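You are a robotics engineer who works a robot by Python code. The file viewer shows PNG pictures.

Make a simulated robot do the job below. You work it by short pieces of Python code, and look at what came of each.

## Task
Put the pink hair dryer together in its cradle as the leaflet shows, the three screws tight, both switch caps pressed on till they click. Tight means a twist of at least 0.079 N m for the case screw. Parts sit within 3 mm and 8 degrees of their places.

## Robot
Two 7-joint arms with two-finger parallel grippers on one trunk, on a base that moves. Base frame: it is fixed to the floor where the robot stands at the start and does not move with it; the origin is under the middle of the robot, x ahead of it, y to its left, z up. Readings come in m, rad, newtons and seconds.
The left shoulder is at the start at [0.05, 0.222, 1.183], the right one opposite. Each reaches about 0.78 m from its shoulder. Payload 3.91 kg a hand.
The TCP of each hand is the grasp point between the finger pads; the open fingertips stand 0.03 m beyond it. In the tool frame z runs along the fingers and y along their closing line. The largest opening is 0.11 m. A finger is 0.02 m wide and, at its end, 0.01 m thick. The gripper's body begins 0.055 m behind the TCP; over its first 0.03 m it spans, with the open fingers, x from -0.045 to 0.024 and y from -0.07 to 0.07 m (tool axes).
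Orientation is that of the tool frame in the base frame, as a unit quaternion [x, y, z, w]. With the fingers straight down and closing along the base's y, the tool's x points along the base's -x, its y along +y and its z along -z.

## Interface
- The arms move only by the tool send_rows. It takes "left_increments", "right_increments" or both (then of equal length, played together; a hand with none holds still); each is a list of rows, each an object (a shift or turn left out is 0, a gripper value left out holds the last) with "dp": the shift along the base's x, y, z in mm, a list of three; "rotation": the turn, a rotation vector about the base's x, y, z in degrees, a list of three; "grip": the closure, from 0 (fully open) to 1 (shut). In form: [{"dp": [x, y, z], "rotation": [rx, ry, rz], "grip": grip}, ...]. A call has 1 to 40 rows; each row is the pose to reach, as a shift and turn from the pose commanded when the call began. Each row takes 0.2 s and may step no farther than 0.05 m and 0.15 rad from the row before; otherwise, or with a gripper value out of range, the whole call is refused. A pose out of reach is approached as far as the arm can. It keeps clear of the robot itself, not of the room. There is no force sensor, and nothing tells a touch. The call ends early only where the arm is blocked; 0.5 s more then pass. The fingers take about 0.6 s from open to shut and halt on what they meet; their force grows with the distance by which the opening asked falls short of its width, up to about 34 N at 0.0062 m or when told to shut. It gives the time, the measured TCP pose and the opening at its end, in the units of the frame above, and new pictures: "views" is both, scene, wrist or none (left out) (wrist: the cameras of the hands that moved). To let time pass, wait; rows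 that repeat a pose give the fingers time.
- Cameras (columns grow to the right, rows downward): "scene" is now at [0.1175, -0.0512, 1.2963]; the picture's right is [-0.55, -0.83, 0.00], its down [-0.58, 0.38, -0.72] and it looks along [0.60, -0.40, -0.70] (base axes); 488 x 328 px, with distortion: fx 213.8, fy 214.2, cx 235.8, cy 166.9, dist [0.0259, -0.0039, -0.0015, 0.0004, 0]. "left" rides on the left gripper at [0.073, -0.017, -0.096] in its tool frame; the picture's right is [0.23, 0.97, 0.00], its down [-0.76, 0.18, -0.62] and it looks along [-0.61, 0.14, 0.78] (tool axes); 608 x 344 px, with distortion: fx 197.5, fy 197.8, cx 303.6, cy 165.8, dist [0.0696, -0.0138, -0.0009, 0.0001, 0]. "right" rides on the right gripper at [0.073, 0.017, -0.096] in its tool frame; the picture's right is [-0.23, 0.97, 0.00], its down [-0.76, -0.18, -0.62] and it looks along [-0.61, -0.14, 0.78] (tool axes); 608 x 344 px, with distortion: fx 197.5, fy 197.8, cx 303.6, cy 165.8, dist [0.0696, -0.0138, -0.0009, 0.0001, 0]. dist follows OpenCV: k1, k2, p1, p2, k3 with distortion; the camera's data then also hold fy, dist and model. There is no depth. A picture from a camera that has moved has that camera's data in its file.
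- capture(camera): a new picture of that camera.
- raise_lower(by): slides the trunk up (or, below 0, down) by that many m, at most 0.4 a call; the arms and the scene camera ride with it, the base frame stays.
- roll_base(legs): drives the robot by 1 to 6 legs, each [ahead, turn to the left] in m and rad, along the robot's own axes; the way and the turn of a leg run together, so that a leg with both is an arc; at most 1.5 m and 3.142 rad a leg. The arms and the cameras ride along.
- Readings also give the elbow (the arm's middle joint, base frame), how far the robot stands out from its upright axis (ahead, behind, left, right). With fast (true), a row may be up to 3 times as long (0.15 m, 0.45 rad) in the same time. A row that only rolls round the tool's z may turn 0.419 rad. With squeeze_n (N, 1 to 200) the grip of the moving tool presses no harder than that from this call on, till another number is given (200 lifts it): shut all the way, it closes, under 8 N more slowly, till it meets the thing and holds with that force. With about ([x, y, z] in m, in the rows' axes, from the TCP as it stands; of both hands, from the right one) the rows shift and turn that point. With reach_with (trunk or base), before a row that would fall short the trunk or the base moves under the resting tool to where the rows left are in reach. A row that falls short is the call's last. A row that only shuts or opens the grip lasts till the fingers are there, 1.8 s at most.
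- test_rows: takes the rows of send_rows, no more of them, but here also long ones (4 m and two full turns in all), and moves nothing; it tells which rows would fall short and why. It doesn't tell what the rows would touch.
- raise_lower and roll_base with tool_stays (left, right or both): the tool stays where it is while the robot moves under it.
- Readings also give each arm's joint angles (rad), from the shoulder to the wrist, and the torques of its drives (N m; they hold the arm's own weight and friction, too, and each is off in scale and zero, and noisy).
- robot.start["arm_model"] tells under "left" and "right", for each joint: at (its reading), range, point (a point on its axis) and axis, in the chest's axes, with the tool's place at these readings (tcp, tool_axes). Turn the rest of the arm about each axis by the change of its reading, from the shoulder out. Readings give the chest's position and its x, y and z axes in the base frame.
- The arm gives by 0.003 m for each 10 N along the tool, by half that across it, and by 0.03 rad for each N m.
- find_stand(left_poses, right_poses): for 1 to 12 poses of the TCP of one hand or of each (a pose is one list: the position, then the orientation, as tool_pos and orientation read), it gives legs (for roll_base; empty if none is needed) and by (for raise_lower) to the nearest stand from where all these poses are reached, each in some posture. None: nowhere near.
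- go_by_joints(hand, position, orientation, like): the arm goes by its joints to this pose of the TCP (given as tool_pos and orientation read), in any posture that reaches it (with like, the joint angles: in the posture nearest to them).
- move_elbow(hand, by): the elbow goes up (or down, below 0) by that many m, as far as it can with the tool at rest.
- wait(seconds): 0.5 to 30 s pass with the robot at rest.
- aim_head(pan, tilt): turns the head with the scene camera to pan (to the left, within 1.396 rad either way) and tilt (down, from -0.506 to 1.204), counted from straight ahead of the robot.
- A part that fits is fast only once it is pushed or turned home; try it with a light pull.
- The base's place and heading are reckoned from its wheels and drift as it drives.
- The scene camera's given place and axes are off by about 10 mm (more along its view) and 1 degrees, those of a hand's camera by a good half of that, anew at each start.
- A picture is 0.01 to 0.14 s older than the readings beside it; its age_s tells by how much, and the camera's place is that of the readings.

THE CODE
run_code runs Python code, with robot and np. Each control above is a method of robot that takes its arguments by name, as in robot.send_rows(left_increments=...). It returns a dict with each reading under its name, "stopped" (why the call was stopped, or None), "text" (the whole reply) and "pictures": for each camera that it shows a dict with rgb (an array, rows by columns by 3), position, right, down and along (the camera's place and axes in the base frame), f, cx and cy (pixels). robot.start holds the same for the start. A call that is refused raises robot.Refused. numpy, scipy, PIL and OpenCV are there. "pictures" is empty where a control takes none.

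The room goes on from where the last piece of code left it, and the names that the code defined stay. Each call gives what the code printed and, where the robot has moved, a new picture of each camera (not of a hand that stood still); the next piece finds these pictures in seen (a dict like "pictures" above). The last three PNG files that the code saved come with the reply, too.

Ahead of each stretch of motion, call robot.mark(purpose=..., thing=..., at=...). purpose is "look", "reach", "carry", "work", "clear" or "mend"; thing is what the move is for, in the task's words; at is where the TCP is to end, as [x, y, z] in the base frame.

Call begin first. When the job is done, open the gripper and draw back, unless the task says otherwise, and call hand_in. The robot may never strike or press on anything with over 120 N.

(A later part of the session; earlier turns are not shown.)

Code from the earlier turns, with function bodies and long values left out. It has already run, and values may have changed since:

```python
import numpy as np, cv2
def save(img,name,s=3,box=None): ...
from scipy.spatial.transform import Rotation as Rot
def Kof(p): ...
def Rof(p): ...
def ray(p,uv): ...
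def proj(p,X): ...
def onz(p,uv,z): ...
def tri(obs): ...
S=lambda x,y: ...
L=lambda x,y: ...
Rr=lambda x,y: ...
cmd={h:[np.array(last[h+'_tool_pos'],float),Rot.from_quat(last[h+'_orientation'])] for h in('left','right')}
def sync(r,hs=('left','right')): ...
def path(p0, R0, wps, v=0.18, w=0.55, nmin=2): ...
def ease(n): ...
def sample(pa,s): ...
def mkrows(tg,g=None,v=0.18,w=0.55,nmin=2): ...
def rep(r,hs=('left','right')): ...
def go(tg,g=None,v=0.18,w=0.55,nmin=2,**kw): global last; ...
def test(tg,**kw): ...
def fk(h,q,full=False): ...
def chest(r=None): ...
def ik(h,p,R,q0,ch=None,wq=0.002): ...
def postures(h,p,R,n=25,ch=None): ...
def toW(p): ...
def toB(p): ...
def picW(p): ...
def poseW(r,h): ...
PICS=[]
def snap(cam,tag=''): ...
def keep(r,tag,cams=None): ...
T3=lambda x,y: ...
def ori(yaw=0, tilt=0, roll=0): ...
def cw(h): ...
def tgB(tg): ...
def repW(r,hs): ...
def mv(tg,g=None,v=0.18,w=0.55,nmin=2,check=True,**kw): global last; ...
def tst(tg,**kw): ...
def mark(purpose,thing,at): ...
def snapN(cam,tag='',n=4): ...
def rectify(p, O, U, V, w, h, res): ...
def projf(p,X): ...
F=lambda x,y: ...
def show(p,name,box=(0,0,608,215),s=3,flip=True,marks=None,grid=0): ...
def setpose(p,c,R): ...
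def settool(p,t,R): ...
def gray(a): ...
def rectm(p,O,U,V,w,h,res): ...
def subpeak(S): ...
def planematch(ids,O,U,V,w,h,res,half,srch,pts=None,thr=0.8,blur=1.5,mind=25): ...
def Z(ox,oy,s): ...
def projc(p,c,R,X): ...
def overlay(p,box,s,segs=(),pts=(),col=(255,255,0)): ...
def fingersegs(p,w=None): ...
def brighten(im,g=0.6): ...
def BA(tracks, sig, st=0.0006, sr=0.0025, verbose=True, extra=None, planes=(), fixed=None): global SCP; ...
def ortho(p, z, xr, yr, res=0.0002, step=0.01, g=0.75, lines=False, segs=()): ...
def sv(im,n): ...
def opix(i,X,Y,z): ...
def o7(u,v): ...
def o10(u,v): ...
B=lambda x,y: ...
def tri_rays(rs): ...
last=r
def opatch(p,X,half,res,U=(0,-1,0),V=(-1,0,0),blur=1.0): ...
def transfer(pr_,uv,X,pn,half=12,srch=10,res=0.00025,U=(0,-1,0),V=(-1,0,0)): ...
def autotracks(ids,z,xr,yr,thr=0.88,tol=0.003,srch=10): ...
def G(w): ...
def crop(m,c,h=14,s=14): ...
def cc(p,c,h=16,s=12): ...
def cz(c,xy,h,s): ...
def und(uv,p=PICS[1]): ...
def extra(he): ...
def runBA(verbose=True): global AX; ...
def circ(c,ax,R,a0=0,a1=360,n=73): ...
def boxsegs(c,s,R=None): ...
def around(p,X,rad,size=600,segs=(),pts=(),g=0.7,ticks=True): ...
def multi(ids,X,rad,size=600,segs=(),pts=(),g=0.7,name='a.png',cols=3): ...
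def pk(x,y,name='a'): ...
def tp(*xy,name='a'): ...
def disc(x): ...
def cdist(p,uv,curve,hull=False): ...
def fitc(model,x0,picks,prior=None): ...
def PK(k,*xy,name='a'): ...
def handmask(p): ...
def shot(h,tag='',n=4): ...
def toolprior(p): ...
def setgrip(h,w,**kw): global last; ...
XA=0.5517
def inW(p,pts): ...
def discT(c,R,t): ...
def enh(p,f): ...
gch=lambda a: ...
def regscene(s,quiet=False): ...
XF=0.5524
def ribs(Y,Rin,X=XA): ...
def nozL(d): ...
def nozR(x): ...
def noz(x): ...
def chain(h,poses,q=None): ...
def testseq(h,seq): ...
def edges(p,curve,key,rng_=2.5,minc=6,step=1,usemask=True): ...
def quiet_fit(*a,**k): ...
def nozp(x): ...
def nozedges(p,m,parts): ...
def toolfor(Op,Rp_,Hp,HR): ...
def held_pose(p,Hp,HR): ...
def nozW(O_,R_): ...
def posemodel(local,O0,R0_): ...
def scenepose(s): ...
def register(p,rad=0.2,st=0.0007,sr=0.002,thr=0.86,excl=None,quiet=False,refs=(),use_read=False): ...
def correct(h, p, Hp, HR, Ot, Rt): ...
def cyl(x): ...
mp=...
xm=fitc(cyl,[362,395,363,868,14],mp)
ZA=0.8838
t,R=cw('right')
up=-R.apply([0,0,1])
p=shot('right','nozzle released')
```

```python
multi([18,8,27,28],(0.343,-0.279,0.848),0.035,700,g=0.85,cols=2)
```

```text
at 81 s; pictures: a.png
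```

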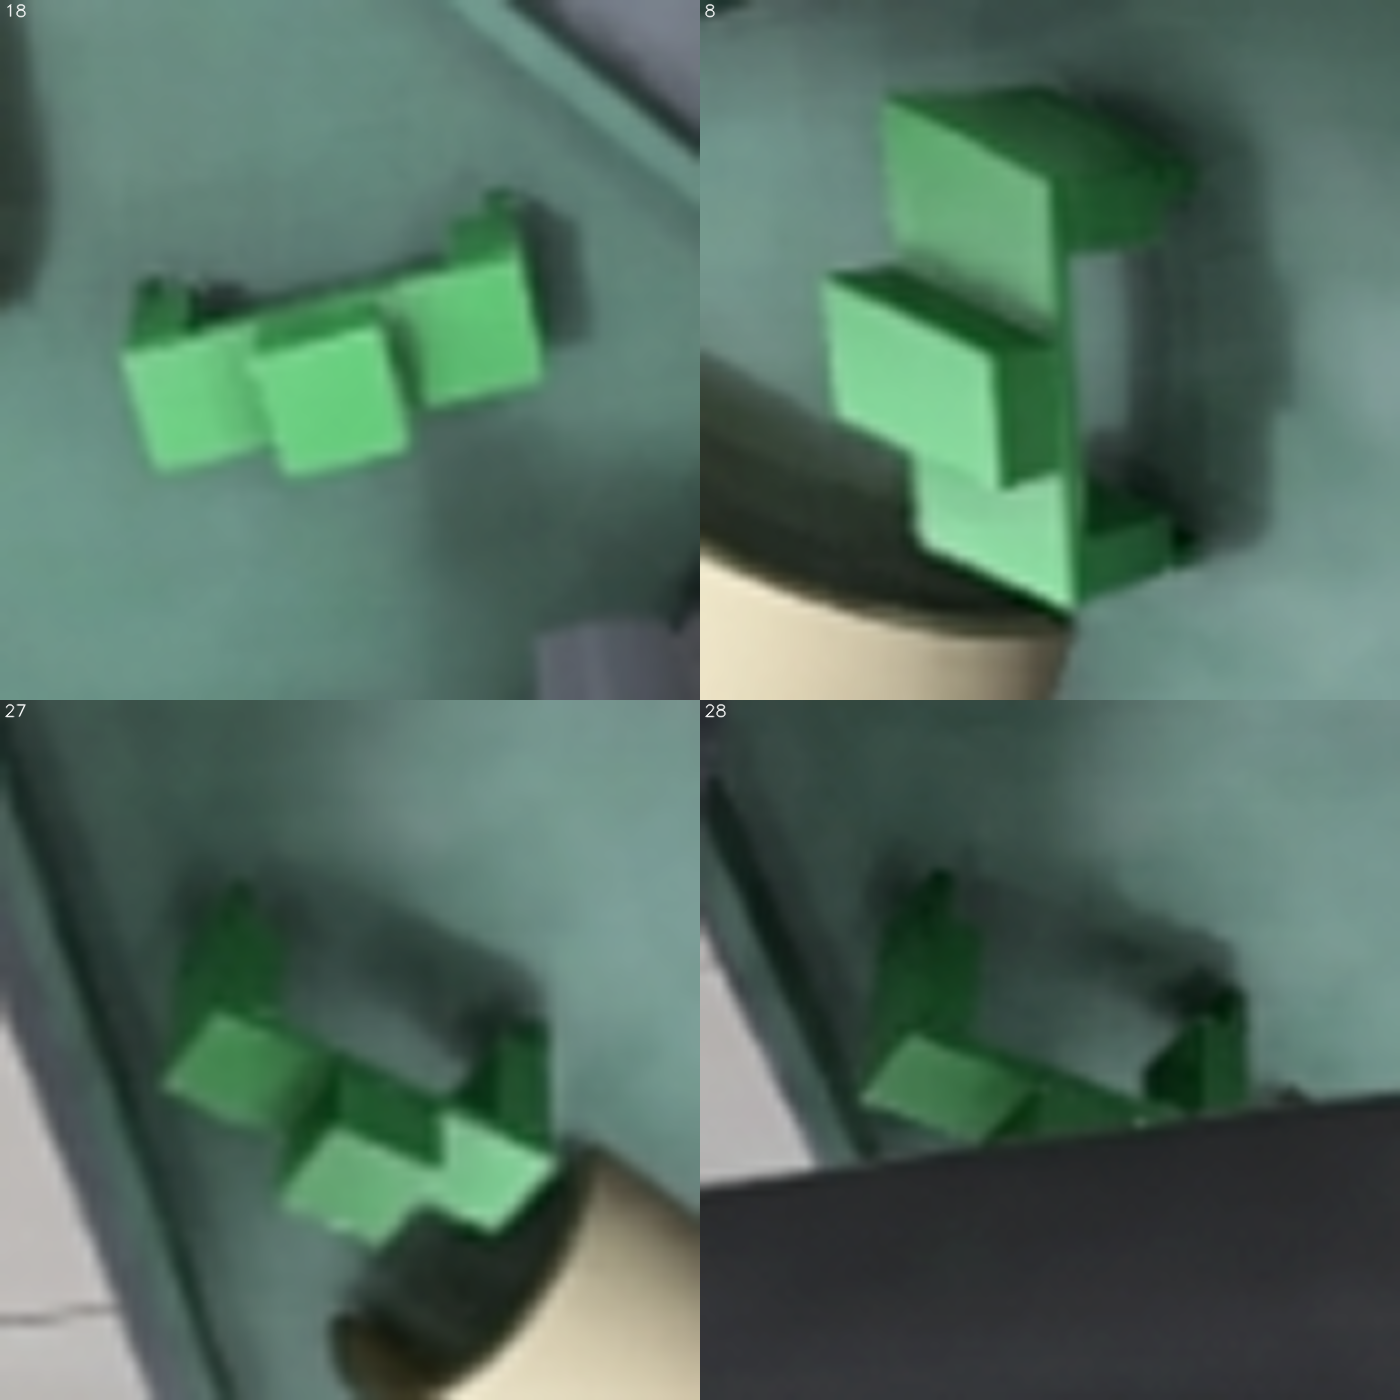

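```python
def clampL(d):
    Lb,Wb,Lt,ht,hl,ul,hg,ug,vg=np.array(d)/1000; m={}
    for su,a in((1,'p'),(-1,'m')):
        for s_v,b in((1,'p'),(-1,'m')):
            m['b'+a+b]=np.array([su*Lb,s_v*Wb,0]); m['t'+a+b]=np.array([su*Lt,s_v*Wb,ht]); m['li'+a+b]=np.array([su*ul,s_v*Wb,-hl]); m['lo'+a+b]=np.array([su*Lb,s_v*Wb,-hl])
            m['gi'+a+b]=np.array([su*ug,s_v*vg,-hg]); m['go'+a+b]=np.array([su*Lb,s_v*vg,-hg])
    return m
def clampM(x):
    R=Rot.from_euler('z',x[3],degrees=True); return {k:np.array(x[:3])/1000+R.apply(v) for k,v in clampL(x[4:]).items()}
def clampsegs(m):
    out=[[m[k+c] for c in('pp','pm','mm','mp','pp')] for k in('b','t')]
    for a in'pm':
        out.append([m['li'+a+'p'],m['li'+a+'m'],m['lo'+a+'m'],m['lo'+a+'p'],m['li'+a+'p']]); out.append([m['gi'+a+'p'],m['gi'+a+'m'],m['go'+a+'m'],m['go'+a+'p'],m['gi'+a+'p']])
    return out
cp=PK('bpm',(123,353),(920,545),(495,1233))+PK('bpp',(157,472),(1075,610),(558,1163))+PK('bmm',(518,256),(885,97),(162,1083),(860,1100))+PK('bmp',(543,380),(1050,180),(220,1013),(915,1033))\
 +PK('tpm',(250,358),(835,415),(378,1247))+PK('tpp',(286,478),(1000,488))+PK('tmm',(376,323),(823,277),(280,1200))+PK('tmp',(410,447),(995,353),(338,1126))\
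 +PK('limm',(455,217))+PK('lipp',(1170,515),(1203,1015))+PK('lopp',(1170,568))+PK('gimm',(487,192))+PK('gomm',(513,188))+PK('gopp',(1197,557),(1243,990))+PK('gipp',(1197,535))+PK('gomp',(1197,165),(935,868))
xc=fitc(clampM,[343,-279,857,-42,22,7,7,8,18,15,23,19.5,7],cp)
multi([18,8,27],(0.343,-0.279,0.848),0.035,600,clampsegs(clampM(xc)),g=0.85)
```

```text
fit [ 343.43 -281.6   856.05  -41.12   22.3     6.85    6.77    9.29   17.52   15.59   23.49   19.55    6.48] sd [0.05 0.09 0.16 0.2  0.09 0.07 0.11 0.22 0.38 0.23 0.38 0.29 0.2 ] 
 res px [-0.1  0.3 -0.1 -0.2 -0.3 -0.6  0.4 -0.1 -0.8 -0.1 -0.2 -0.3  0.2  0.1 -1.  -0.2 -0.1  0.1 -0.3 -0.7 -0.  -0.  -0.4  0.4 -0.1 -0.4  0.  -0.3  0.4
 -0.2  0.1  0.1  0.1 -0.7  0.3 -0.3 -0.   0.4  0.3  0.2 -0.4 -0.1 -0.4 -0.3 -0.2  0.  -0.5  0.6 -0.  -0.2 -0.3  0.1 -0.2  0.4  0.1 -0.7 -0.1  0.5
 -0.2  0.4 -0.5  0.2  0.   0.3  0.2 -0.2  0.   0.4 -0.5  0.1  0.1 -0.6]
at 81 s; pictures: a.png
```

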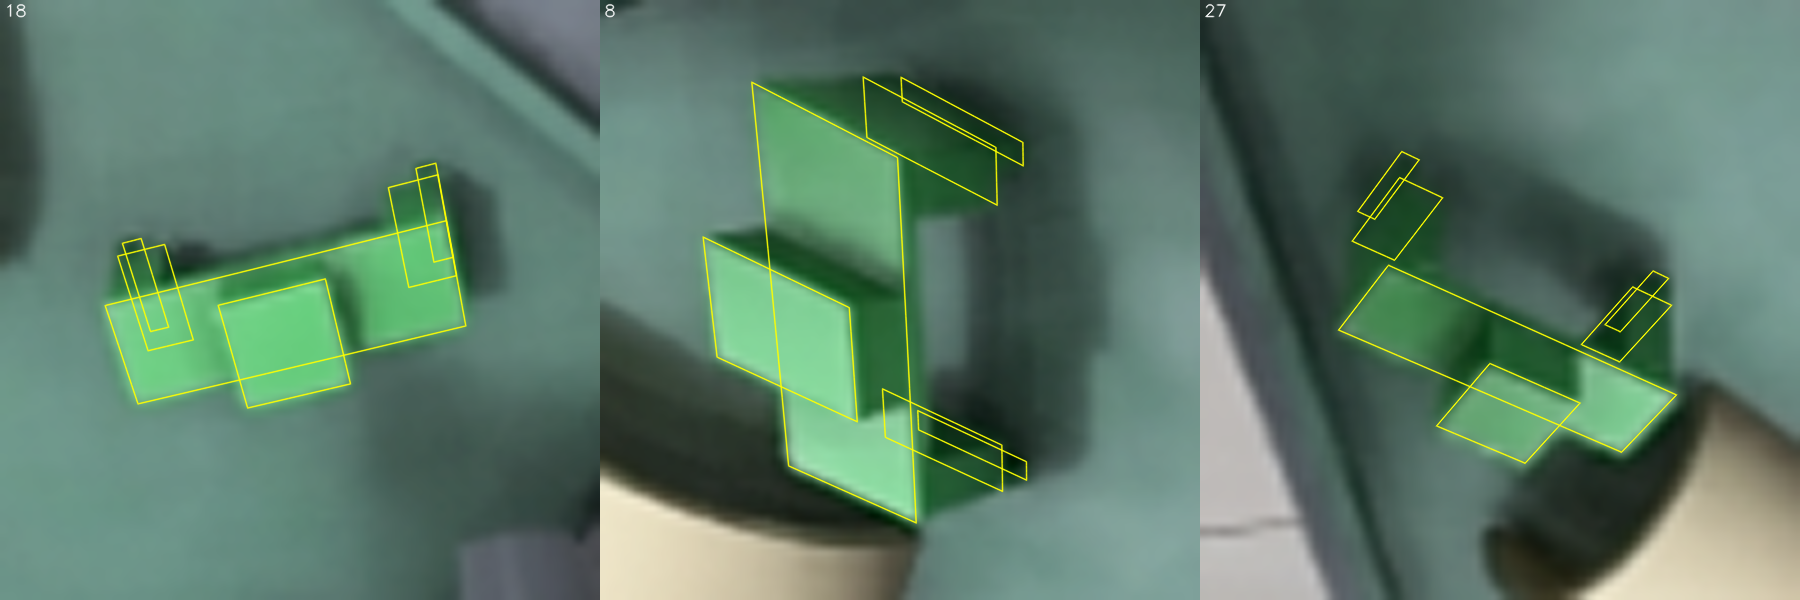

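```python
cC=xc[:3]/1000; Rc=ori(xc[3]+90)
tm=np.array([0.3631,0.3785,0.8955])
mark('reach','motor',tm)
mv({'left':[(tm+[0,0,0.04],ori(-90)),(tm,ori(-90),0.05)],'right':[((0.50,0.02,1.0),ori(80,10)),((0.37,-0.25,0.975),ori(55)),(cC+[0,0,0.075],Rc)]},g={'left':G(0.042),'right':G(0.028)},v=0.22)
p=shot('left','at motor')
multi([p['id']],(0.362,0.375,0.868),0.04,800,list(cyl(xm).values())+fingersegs(p),g=0.8)
```

```text
t 84.3 stopped None
  left [0.3633 0.3792 0.8956] err mm [0.2 0.7 0.1] deg [-0.41  0.05  0.02] w 0.0419 
    q [1.227, 1.606, -1.59, 2.187, 1.37, -1.267, -0.96] tq [3.93, 2.65, 4.55, 0.94, 0.06, -0.13, 0.0]
  right [ 0.3432 -0.2801  0.9308] err mm [-0.2  1.5 -0.2] deg [-0.11  0.2   0.12] w 0.0286 
    q [1.41, 1.431, -1.667, 2.44, 1.361, -1.429, 0.173] tq [5.44, 0.91, 4.57, 0.42, 0.1, 0.1, 0.0]
pic 38 left at motor
at 84 s; pictures: scene, right, left, a.png
```

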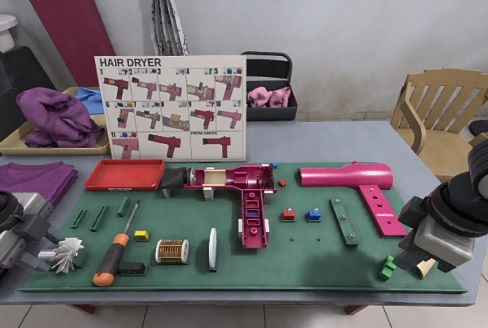

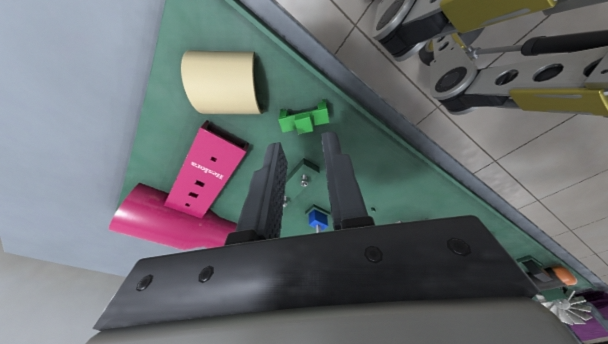

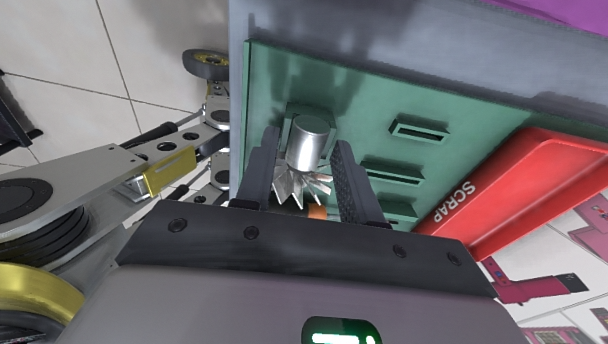

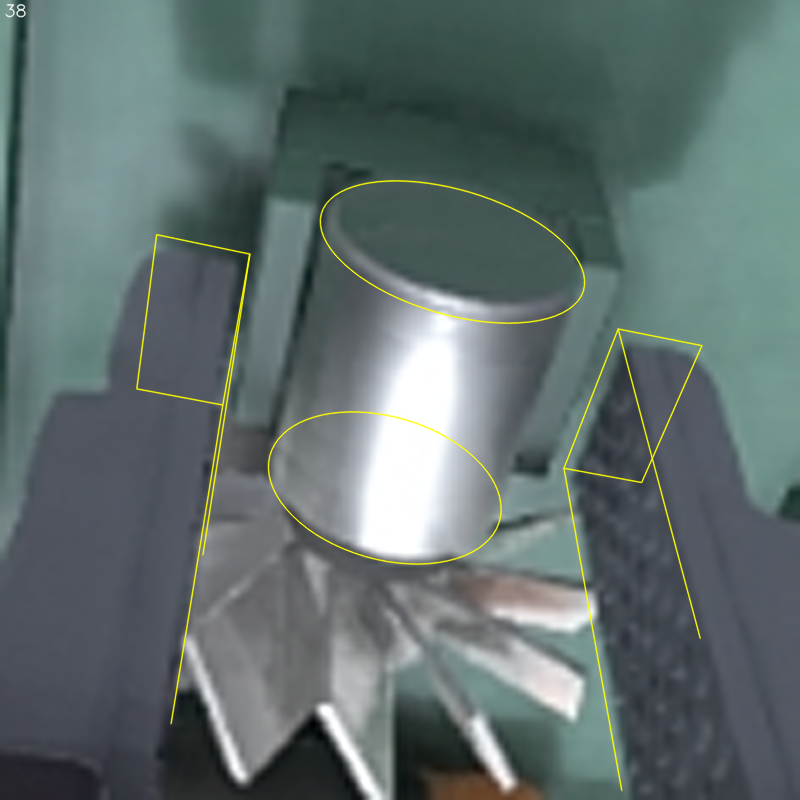

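```python
setgrip('left',None,squeeze_n=30)
p=shot('left','motor gripped')
multi([p['id']],(0.362,0.375,0.868),0.04,600,list(cyl(xm).values()),g=0.8)
```

```text
t 85.2 stopped None
  left [0.3633 0.3791 0.8956] err mm [0.2 0.6 0.1] deg [-0.4  -0.12  0.02] w 0.0271 
    q [1.227, 1.606, -1.59, 2.189, 1.368, -1.267, -0.96] tq [3.85, 2.59, 4.61, 0.56, 0.04, -0.17, 0.03]
pic 39 left motor gripped
at 85 s; pictures: scene, left, a.png
```

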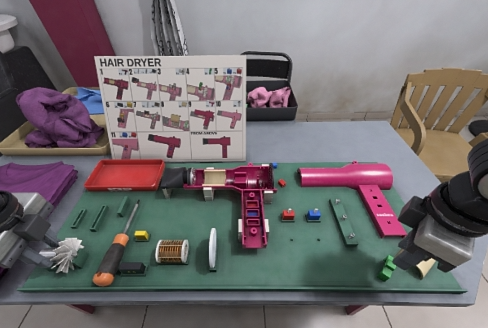

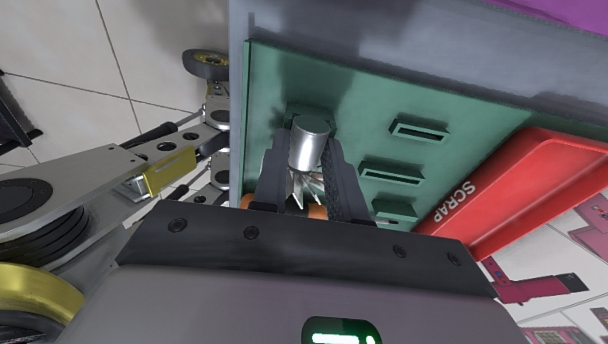

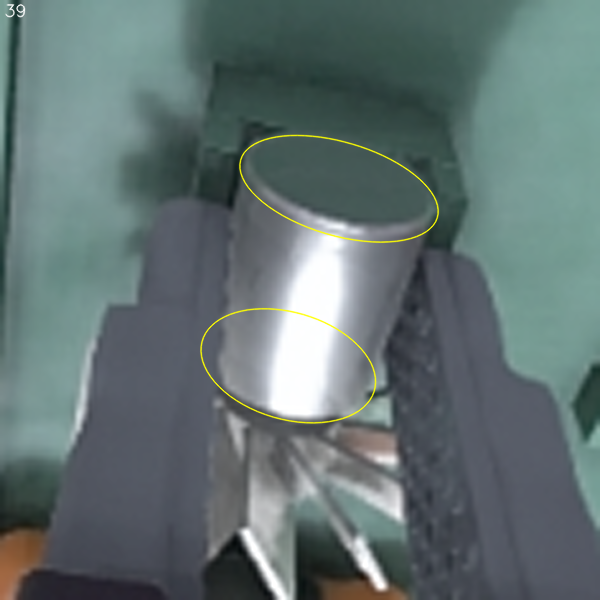

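```python
t0,R0=p['T']; cM=np.array([xm[0],(xm[1]+xm[2])/2,xm[3]])/1000
Hp=R0.inv().apply(cM-t0); HR=R0.inv(); print(Hp)
ML={'a':circ((0,0.0161,0),(0,1,0),0.0142),'b':circ((0,-0.0161,0),(0,1,0),0.0142)}
def heldsegs(L,Hp,HR):
    def f(q):
        O_,R_=held_pose(q,Hp,HR); return [O_+R_.apply(v) for v in (L.values() if isinstance(L,dict) else L) if np.ndim(v)==2]
    return f
mark('carry','motor',(0.5518,0.002,0.95))
mv({'left':[(tm+[0,0,0.018],ori(-90))]},v=0.05)
p=shot('left','motor lifted')
multi([39,p['id']],(0.362,0.375,0.877),0.04,600,heldsegs(ML,Hp,HR),g=0.8)
```

```text
[ 0.0006 -0.0001  0.028 ]
t 86.4 stopped None
  left [0.3619 0.3803 0.9132] err mm [-1.2  1.8 -0.3] deg [-0.41  0.05  0.02] w 0.0271 
    q [1.251, 1.625, -1.552, 2.208, 1.407, -1.319, -0.969] tq [4.18, 3.06, 4.99, 0.84, 0.16, -0.15, -0.02]
pic 40 left motor lifted
at 86 s; pictures: scene, left, a.png
```

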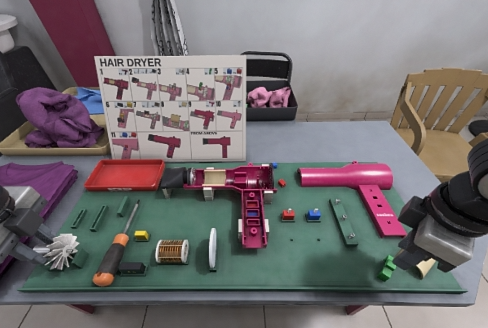

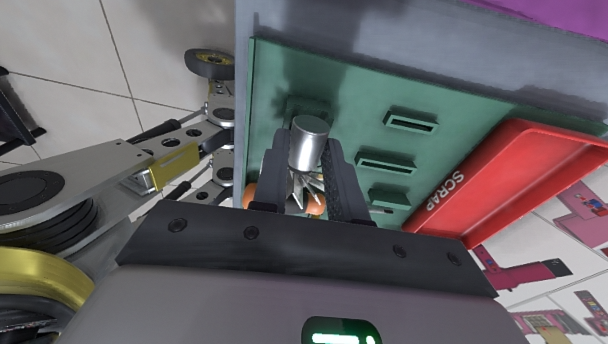

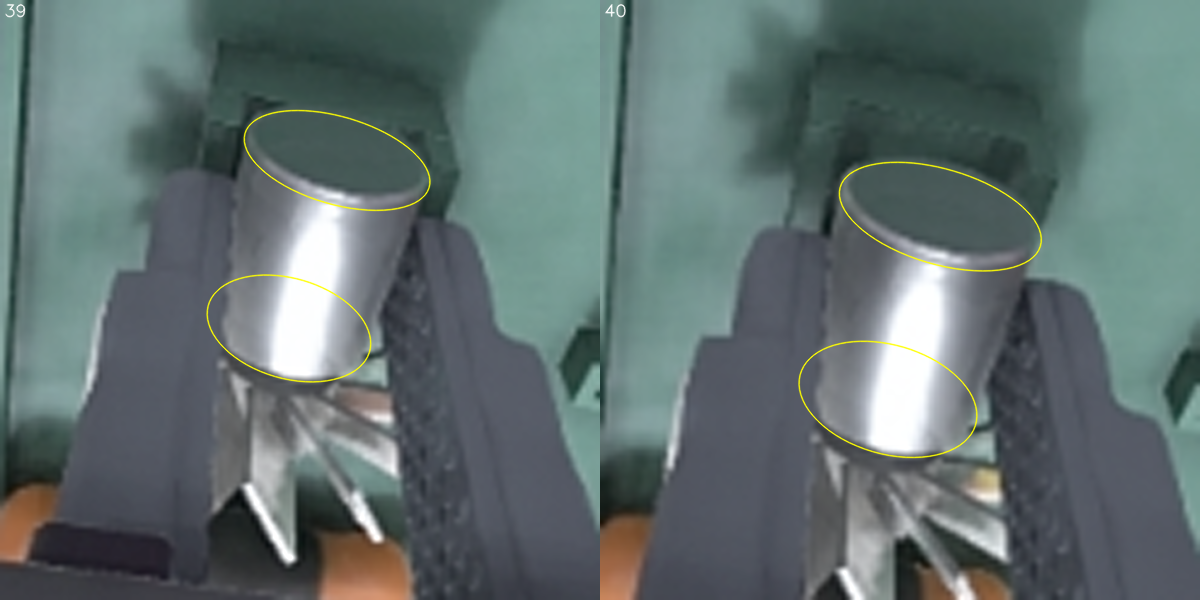

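```python
Ms=np.array([0.5518,0.00255,0.883]); t,R=toolfor(Ms+[0,0,0.036],Rot.identity(),Hp,HR); print(t)
mv({'left':[(tm+[0.003,-0.005,0.075],ori(-90),0.12),((0.40,0.33,0.995),ori(-90)),((0.535,0.03,0.995),ori(-90)),(t+[0,0,0.022],ori(-90),0.12),(t,ori(-90),0.07)]},v=0.2)
p=shot('left','motor hover'); register(p,excl=lambda x:x[1]>0.11)
O_,R_=held_pose(p,Hp,HR); print(O_,np.degrees(R_.as_rotvec()))
bed=[[(0.5371,-.0125,.883),(0.5371,.0175,.883),(0.5329,.0175,.883),(0.5329,-.0125,.883)],[(0.5665,-.0125,.883),(0.5665,.0175,.883),(0.5707,.0175,.883),(0.5707,-.0125,.883)],[(0.5397,.02,.877),(0.5637,.02,.877),(0.5637,.022,.877),(0.5397,.022,.877),(0.5397,.02,.877)]]
multi([p['id']],(XA,0.01,0.90),0.05,900,heldsegs(ML,Hp,HR)(p)+bed,g=0.8)
```

```text
[0.5518 0.0021 0.947 ]
t 90.3 stopped None
  left [0.5515 0.0031 0.947 ] err mm [-0.3  1.  -0. ] deg [-0.4  -0.12  0.02] w 0.0271 
    q [1.447, 0.178, -1.541, 1.318, 1.452, -1.543, -0.433] tq [12.73, -0.28, 5.27, 0.79, 0.03, -0.08, 0.07]
pic 41 left motor hover
reg 41 n 32 35 med 0.64 0.18 T-cmd mm [0.59 0.21 0.28] deg [-0.12  0.03  0.02]
[0.5523 0.0028 0.9193] [0.1359 0.1046 0.0063]
at 90 s; pictures: scene, left, a.png
```

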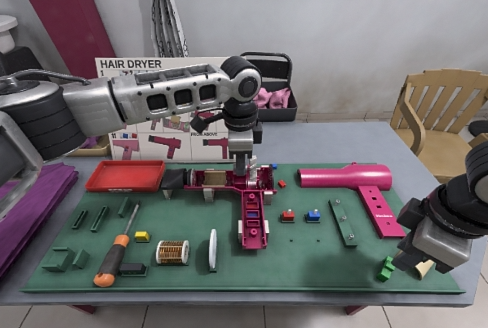

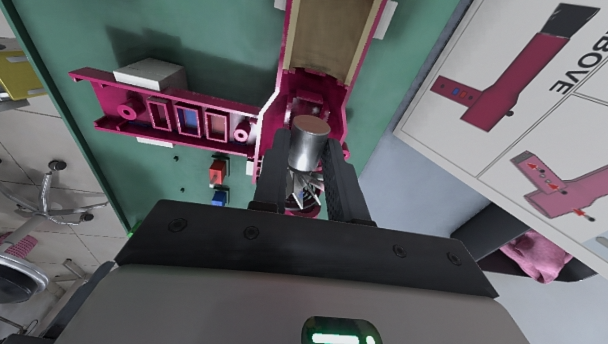

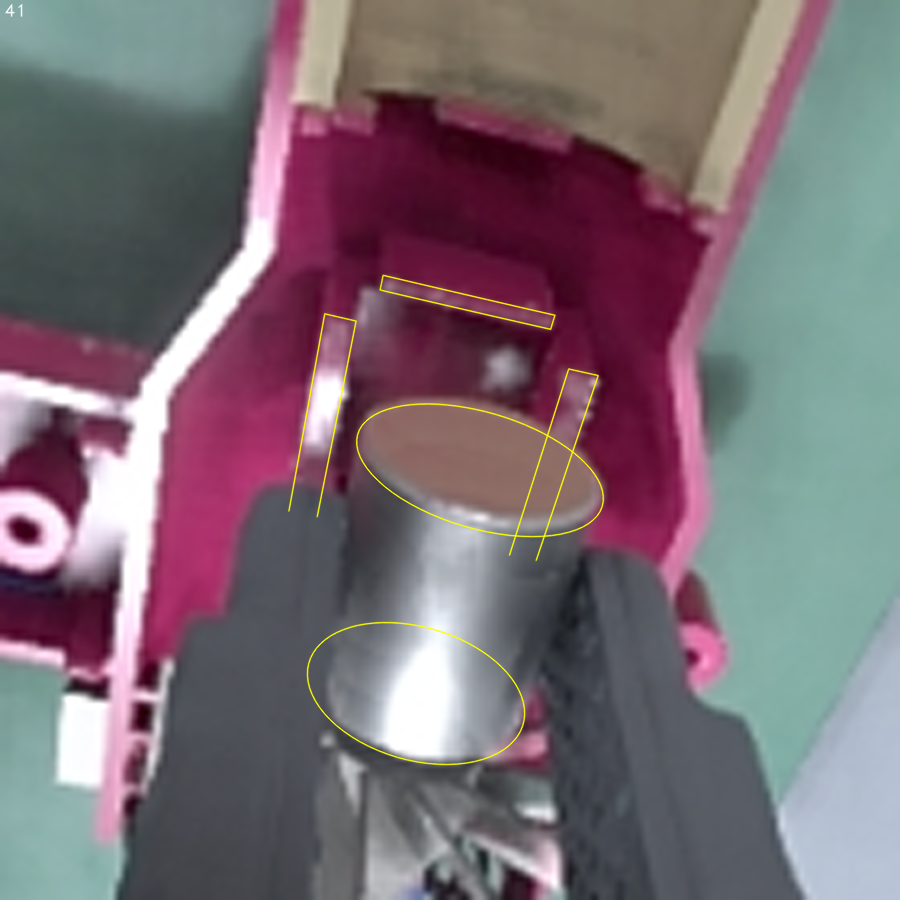

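```python
t,R=cw('left'); t=t+[-0.0005,-0.0002,0]
mark('carry','motor',(t[0],t[1],0.9133))
mv({'left':[(t+[0,0,-0.015],R)]},v=0.035)
p=shot('left','motor half'); 
def inhand_diff(p,q,box):
    x0,y0,x1,y1=box; f=lambda a:cv2.GaussianBlur(np.sqrt(a['rgb'].astype(np.float32)),(0,0),0.6)
    pk_,mx=subpeak(cv2.matchTemplate(f(p)[y0-5:y1+5,x0-5:x1+5],f(q)[y0:y1,x0:x1],cv2.TM_CCOEFF_NORMED)); return (None if pk_ is None else np.round(pk_-5,2)),round(mx,2)
d=inhand_diff(p,PICS[41],(298,122,326,175)); print(d)
if d[0] is not None and np.abs(d[0]).max()<0.8 and last['left_tool_pos'][2]-cmd['left'][0][2]<0.002:
    mv({'left':[((t[0],t[1],0.9133),R)]},v=0.03)
    p=shot('left','motor down'); print(inhand_diff(p,PICS[41],(298,122,326,175)))
register(p,excl=lambda x:x[1]>0.11,refs=[PICS[41]]); print(held_pose(p,Hp,HR)[0])
multi([p['id']],(XA,0.01,0.885),0.04,700,heldsegs(ML,Hp,HR)(p)+bed,g=0.7)
```

```text
t 91.4 stopped None
  left [0.5519 0.003  0.9316] err mm [ 0.5  1.1 -0.4] deg [-0.41  0.05  0.02] w 0.0271 
    q [1.421, 0.176, -1.555, 1.314, 1.431, -1.518, -0.433] tq [12.55, -0.75, 5.23, 0.78, -0.03, -0.04, 0.07]
pic 42 left motor half
(array([0.02, 0.06], dtype=float32), 1.0)
t 92.7 stopped None
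  left [0.5511 0.0031 0.9136] err mm [-0.2  1.2  0.3] deg [-0.25  0.06  0.02] w 0.0271 
    q [1.4, 0.169, -1.59, 1.293, 1.424, -1.475, -0.44] tq [12.8, -1.17, 5.21, 0.34, 0.01, -0.05, 0.02]
pic 43 left motor down
(array([0.04, 0.18], dtype=float32), 0.98)
reg 43 n 46 22 med 0.24 0.19 T-cmd mm [0.04 0.02 0.16] deg [-0.13  0.04  0.04]
[0.5513 0.0024 0.8855]
at 93 s; pictures: scene, left, a.png
```

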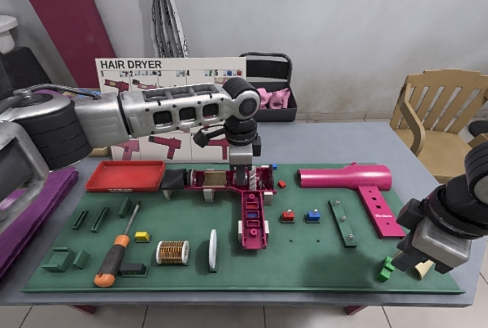

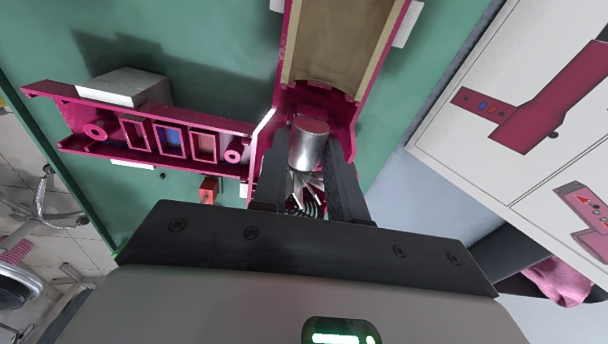

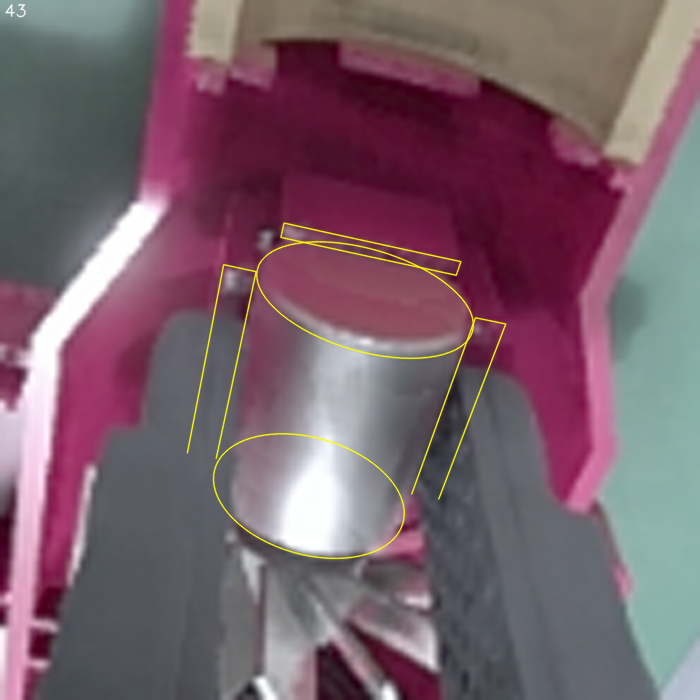

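```python
t,R=cw('left')
mark('clear','motor',t+[0,0,0.05])
setgrip('left',0.038)
mv({'left':[(t+[0,0.002,0.045],R)]},v=0.1)
p=shot('left','motor released'); register(p,excl=lambda x:x[1]>0.11,refs=[PICS[41]])
multi([p['id']],(XA,-0.005,0.885),0.05,800,[v+Ms for v in ML.values()]+bed,g=0.7)
ims=[7,41,43,8,12,19]
multi([41,12,8,19,10,17],(0.448,-0.024,0.878),0.045,600,g=0.7,name='b.png')
```

```text
t 93.3 stopped None
  left [0.5512 0.0031 0.9137] err mm [-0.1  1.2  0.4] deg [-0.25  0.06  0.02] w 0.0381 
    q [1.4, 0.169, -1.59, 1.293, 1.422, -1.475, -0.44] tq [12.34, -1.1, 4.98, 0.51, 0.08, -0.12, 0.02]
t 94.5 stopped None
  left [0.5501 0.0041 0.9592] err mm [-1.2  0.2  0.9] deg [-0.41  0.05  0.02] w 0.0381 
    q [1.466, 0.187, -1.536, 1.333, 1.47, -1.557, -0.428] tq [12.99, -0.19, 5.14, 0.42, 0.09, -0.19, 0.01]
pic 44 left motor released
reg 44 n 51 40 med 0.16 0.17 T-cmd mm [0.03 0.21 0.69] deg [-0.15  0.05  0.03]
at 95 s; pictures: scene, left, a.png, b.png
```

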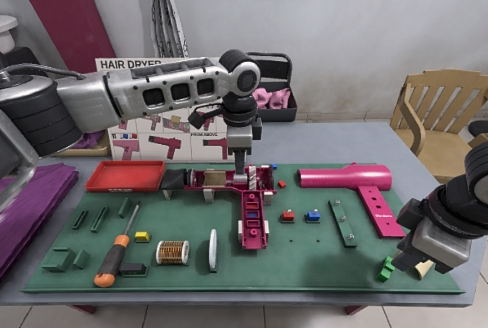

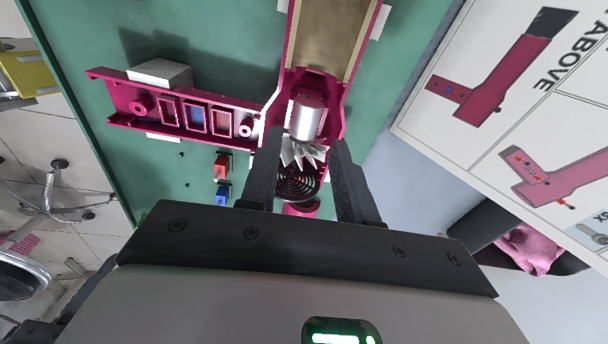

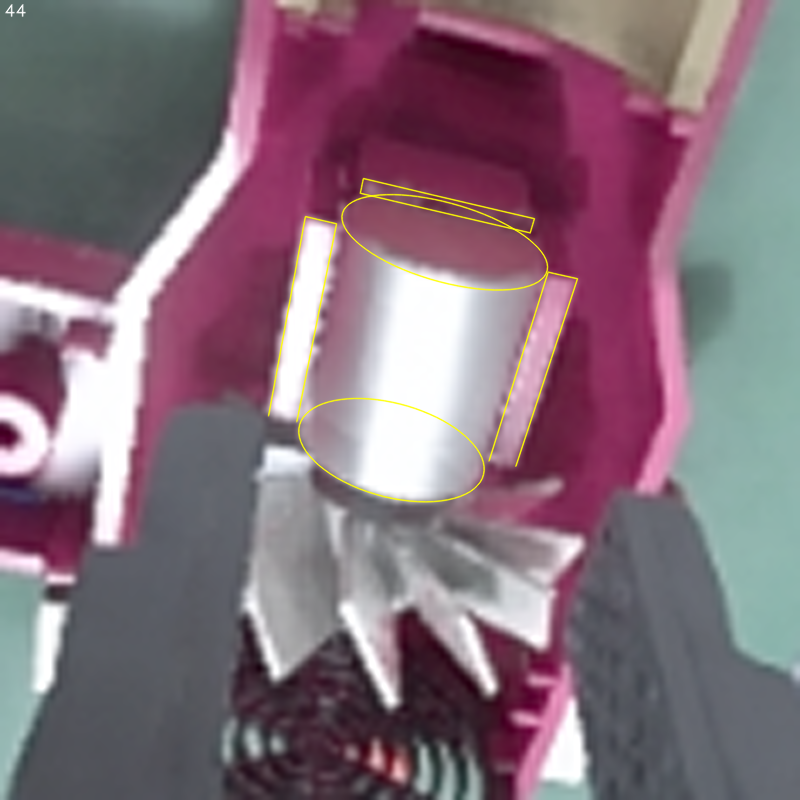

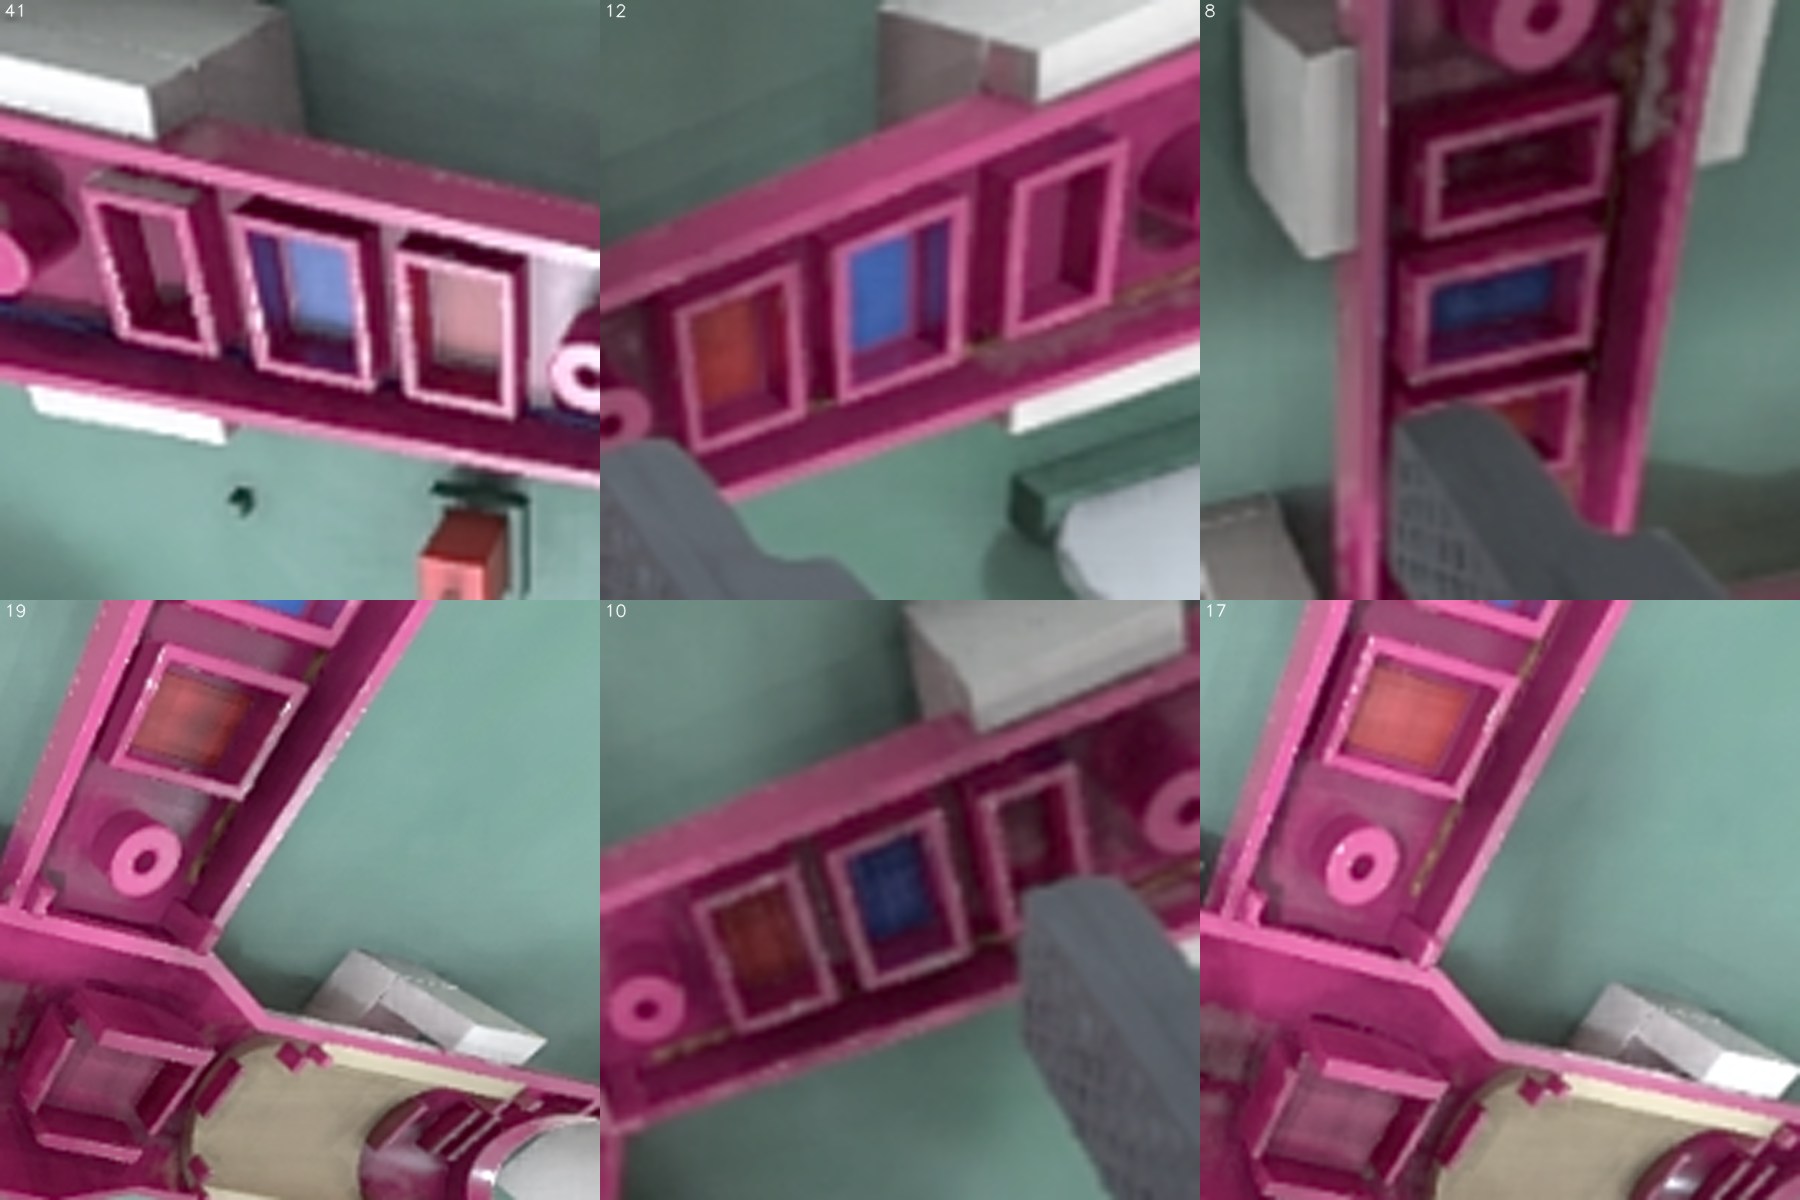

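```python
def pockets(x):
    m={}
    for n,(X,hx,hy) in dict(c=(x[0],x[3],x[4]),b=(x[1],x[5],x[6]),r=(x[2],x[5],x[6])).items():
        for a,sa in(('p',1),('m',-1)):
            for b,sb in(('p',1),('m',-1)): m[n+a+b]=np.array([X+sa*hx,x[7]+sb*hy+x[9]*(X+sa*hx-450)/100,x[8]])/1000
    return m
B_=lambda k,*xy:PK(k,*xy,name='b')
pq=B_('cmp',(84,187),(1111,300),(1618,93))+B_('cpp',(184,209),(1003,339),(1607,194))+B_('cpm',(218,357),(1016,181),(1424,240))+B_('cmm',(117,337),(1128,141),(1425,141))\
 +B_('bmp',(231,213),(964,356),(1602,230),(975,945))+B_('bpp',(357,240),(836,403),(1591,340),(867,988))+B_('bpm',(374,392),(832,244),(1409,385),(827,855))+B_('bmm',(256,368),(968,197),(1409,278),(938,810))\
 +B_('rmp',(394,250),(807,413),(1517,678),(838,997))+B_('rpp',(515,273),(694,453),(1459,800),(741,1034))+B_('rpm',(515,419),(672,308),(1322,763),(693,908))+B_('rmm',(401,397),(796,264),(1371,637),(795,870))
xp=fitc(pockets,[425,449,473,7.5,13,9.5,14,-24,878,0],pq)
mark('reach','clamp',cC+[0,0,0.0312])
mv({'left':[((0.50,0.07,0.99),ori(-70)),((0.385,0.20,0.965),ori(0))],'right':[(cC+[0,-0.0006,0.0312],Rc)]},g={'left':G(0.04)},w=0.65)
pcap=shot('left','over capacitor'); p=shot('right','at clamp')
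multi([p['id']],cC,0.035,700,clampsegs(clampM(xc))+fingersegs(p),g=0.85)
```

```text
fit [425.75 448.68 472.88   7.34  13.34   9.35  14.25 -24.27 878.99  -0.21] sd [0.08 0.08 0.07 0.08 0.09 0.05 0.07 0.06 0.1  0.26] 
 res px [-1.1 -0.1 -0.4  0.4 -0.2  0.   0.2  0.1  0.2  0.  -0.8  0.  -0.  -0.2 -0.1  0.1 -0.2 -0.3  0.8  0.1  0.4 -0.8  0.4  0.2 -0.5  0.2 -0.5  0.6  0.2
  0.5 -0.7  1.1 -0.1  0.3  0.5 -0.1 -0.5  0.5 -0.1  0.1 -0.  -0.5  0.5  0.5  0.4 -0.6 -0.1 -0.5  0.5 -0.   0.2 -0.5  1.1 -0.1  0.2 -0.3 -0.2 -0.1
 -0.5  0.3  0.6  0.  -0.2  0.3 -0.4  0.5 -0.4  0.2 -0.1  0.2 -0.4 -0.1  0.1 -0.5  0.4  0.3 -0.1 -0.  -0.6 -0.6  1.1 -0.2  0.2 -0.4  0.4 -0.8 -0.1
 -1. ]
t 97.7 stopped None
  left [0.3845 0.2017 0.9651] err mm [-0.5  1.7  0.1] deg [-0.18 -0.59  0.01] w 0.039 
    q [1.4, 1.051, -1.496, 2.337, 1.449, -1.573, 1.283] tq [6.88, 0.19, 4.01, 0.08, 0.09, -0.14, 0.04]
  right [ 0.3424 -0.282   0.8873] err mm [-1.1  0.2  0.1] deg [-0.11  0.2   0.12] w 0.0286 
    q [1.271, 1.389, -1.721, 2.382, 1.203, -1.314, 0.194] tq [6.18, 1.37, 4.43, 1.48, -0.01, -0.05, 0.04]
pic 45 left over capacitor
pic 46 right at clamp
at 98 s; pictures: scene, right, left, a.png
```

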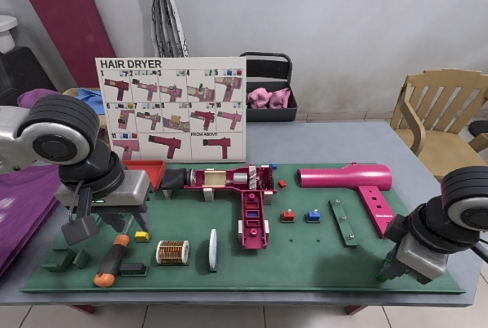

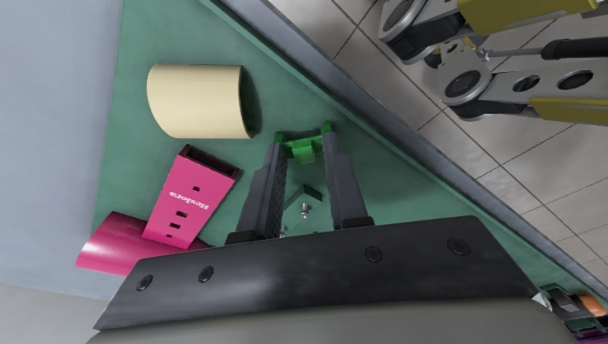

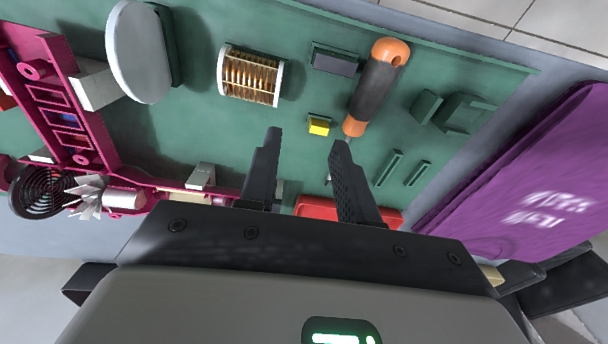

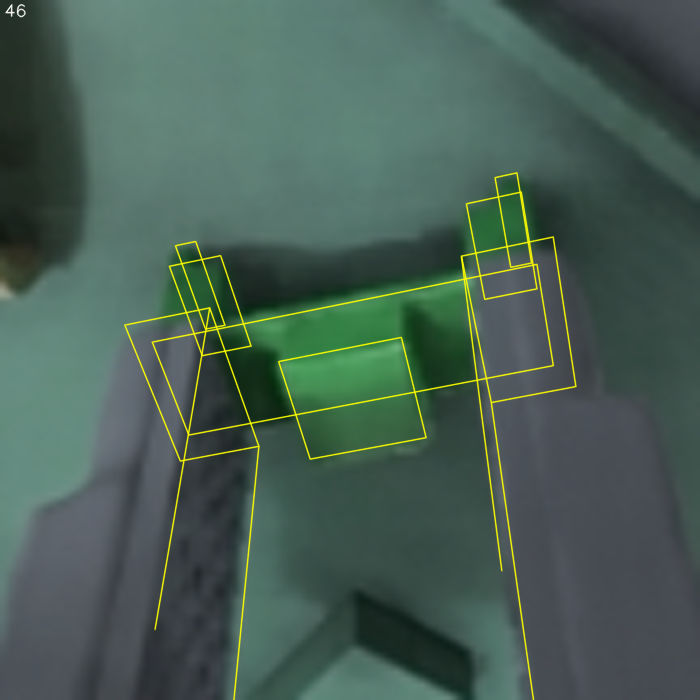

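```python
setgrip('right',None,squeeze_n=25)
t0,R0=p['T']; Hp=R0.inv().apply(cC-t0); HR=R0.inv()*Rot.from_euler('z',xc[3],degrees=True); print(Hp,np.degrees((HR*ori(90)).as_rotvec()))
Hp[1]=0; HR=ori(90).inv()
CL=clampL(xc[4:]); Cs=np.array([0.5518,0.0025,0.9005]); t,R=toolfor(Cs+[0,0,0.016],Rot.identity(),Hp,HR); print(t)
mark('carry','clamp',t)
mv({'right':[(cC+[0,0,0.06],Rc,0.1),((0.37,-0.25,0.99),ori(55)),((0.535,-0.02,0.995),ori(90)),(t+[0,-0.0008,0.025],R,0.12),(t+[0,-0.0008,0],R,0.06)]},v=0.24)
p=shot('right','clamp hover'); register(p,excl=lambda x:x[1]>0.11 or (x[0]>0.525 and x[0]<0.58))
O_,R_=held_pose(p,Hp,HR); print(O_,np.degrees(R_.as_rotvec()))
multi([p['id']],(XA,0.0,0.90),0.04,900,heldsegs(clampsegs(CL),Hp,HR)(p)+bed[:2],g=0.8)
```

```text
t 99.1 stopped None
  right [ 0.3423 -0.2819  0.8876] err mm [-1.1  0.3  0.4] deg [-0.11  0.2   0.12] w 0.0131 
    q [1.271, 1.389, -1.719, 2.382, 1.204, -1.314, 0.192] tq [6.01, 1.76, 4.18, 1.24, -0.05, 0.0, 0.04]
[-0.0004 -0.0001  0.0312] [ 0.0496 -0.1404  0.0782]
[0.5518 0.0021 0.9477]
t 102.5 stopped None
  right [0.5514 0.0009 0.9472] err mm [-0.4 -0.3 -0.5] deg [-0.24 -0.1  -0.14] w 0.0131 
    q [1.489, 0.171, -1.599, 1.312, 1.499, -1.511, -0.421] tq [15.45, -0.87, 5.86, -0.1, -0.09, 0.08, 0.07]
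pic 47 right clamp hover
reg 47 n 49 35 med 0.39 0.25 T-cmd mm [ 0.48 -0.06 -0.14] deg [ 0.01 -0.1  -0.07]
[0.5523 0.0016 0.9164] [ 0.0129 -0.0987 -0.0689]
at 103 s; pictures: scene, right, a.png
```

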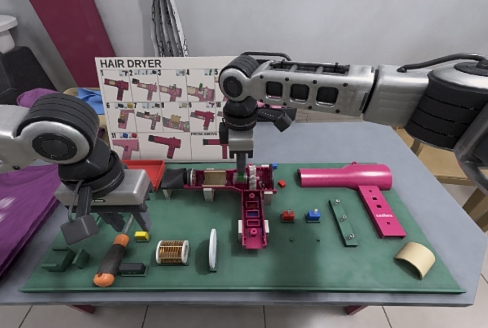

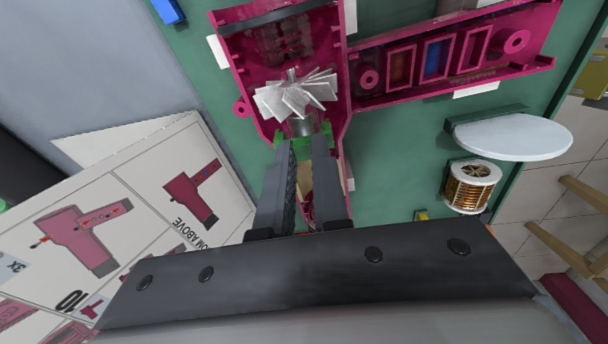

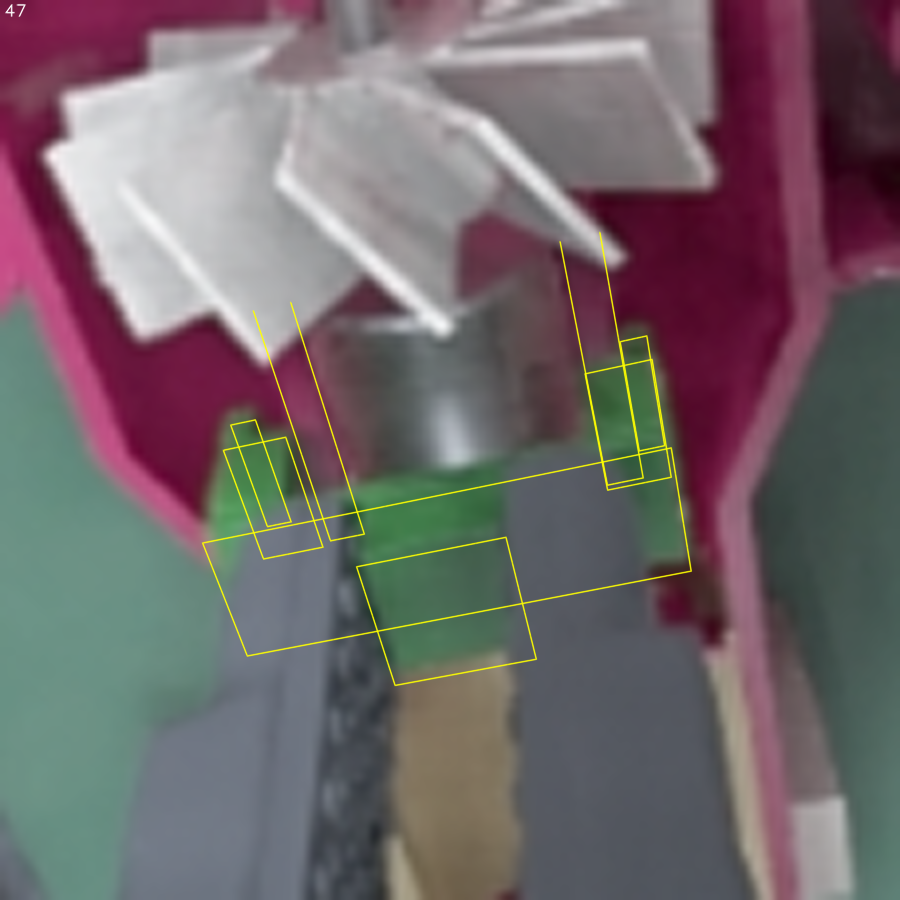

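```python
t,R=cw('right'); t=t+[-0.0005,0.0013,0]
mark('carry','clamp',t+[0,0,-0.0165])
mv({'right':[(t+[0,0,-0.005],R),(t+[0,0,-0.0165],R)]},v=0.025)
p=shot('right','clamp down'); register(p,st=0.001,refs=[PICS[47]],excl=lambda x:x[1]>0.11 or (x[0]>0.525 and x[0]<0.58))
print(inhand_diff(p,PICS[47],(294,140,310,160)))
O_,R_=held_pose(p,Hp,HR); print(O_,np.degrees(R_.as_rotvec()))
multi([p['id']],(XA,0.0,0.89),0.035,800,heldsegs(clampsegs(CL),Hp,HR)(p)+bed[:2],g=0.6)
```

```text
t 103.9 stopped None
  right [0.5528 0.0021 0.9332] err mm [ 1.5 -0.5  2. ] deg [-0.07 -0.09 -0.14] w 0.0131 
    q [1.463, 0.162, -1.609, 1.3, 1.48, -1.491, -0.422] tq [13.61, -1.18, 4.83, 0.43, 0.01, 0.21, 0.09]
pic 48 right clamp down
reg 48 n 59 31 med 0.75 0.30 T-cmd mm [ 0.46 -0.26  2.35] deg [-0.13 -0.19 -0.12]
(array([-0.45,  0.95], dtype=float32), 0.63)
[0.5519 0.0027 0.9024] [-0.1292 -0.1878 -0.1197]
at 104 s; pictures: scene, right, a.png
```

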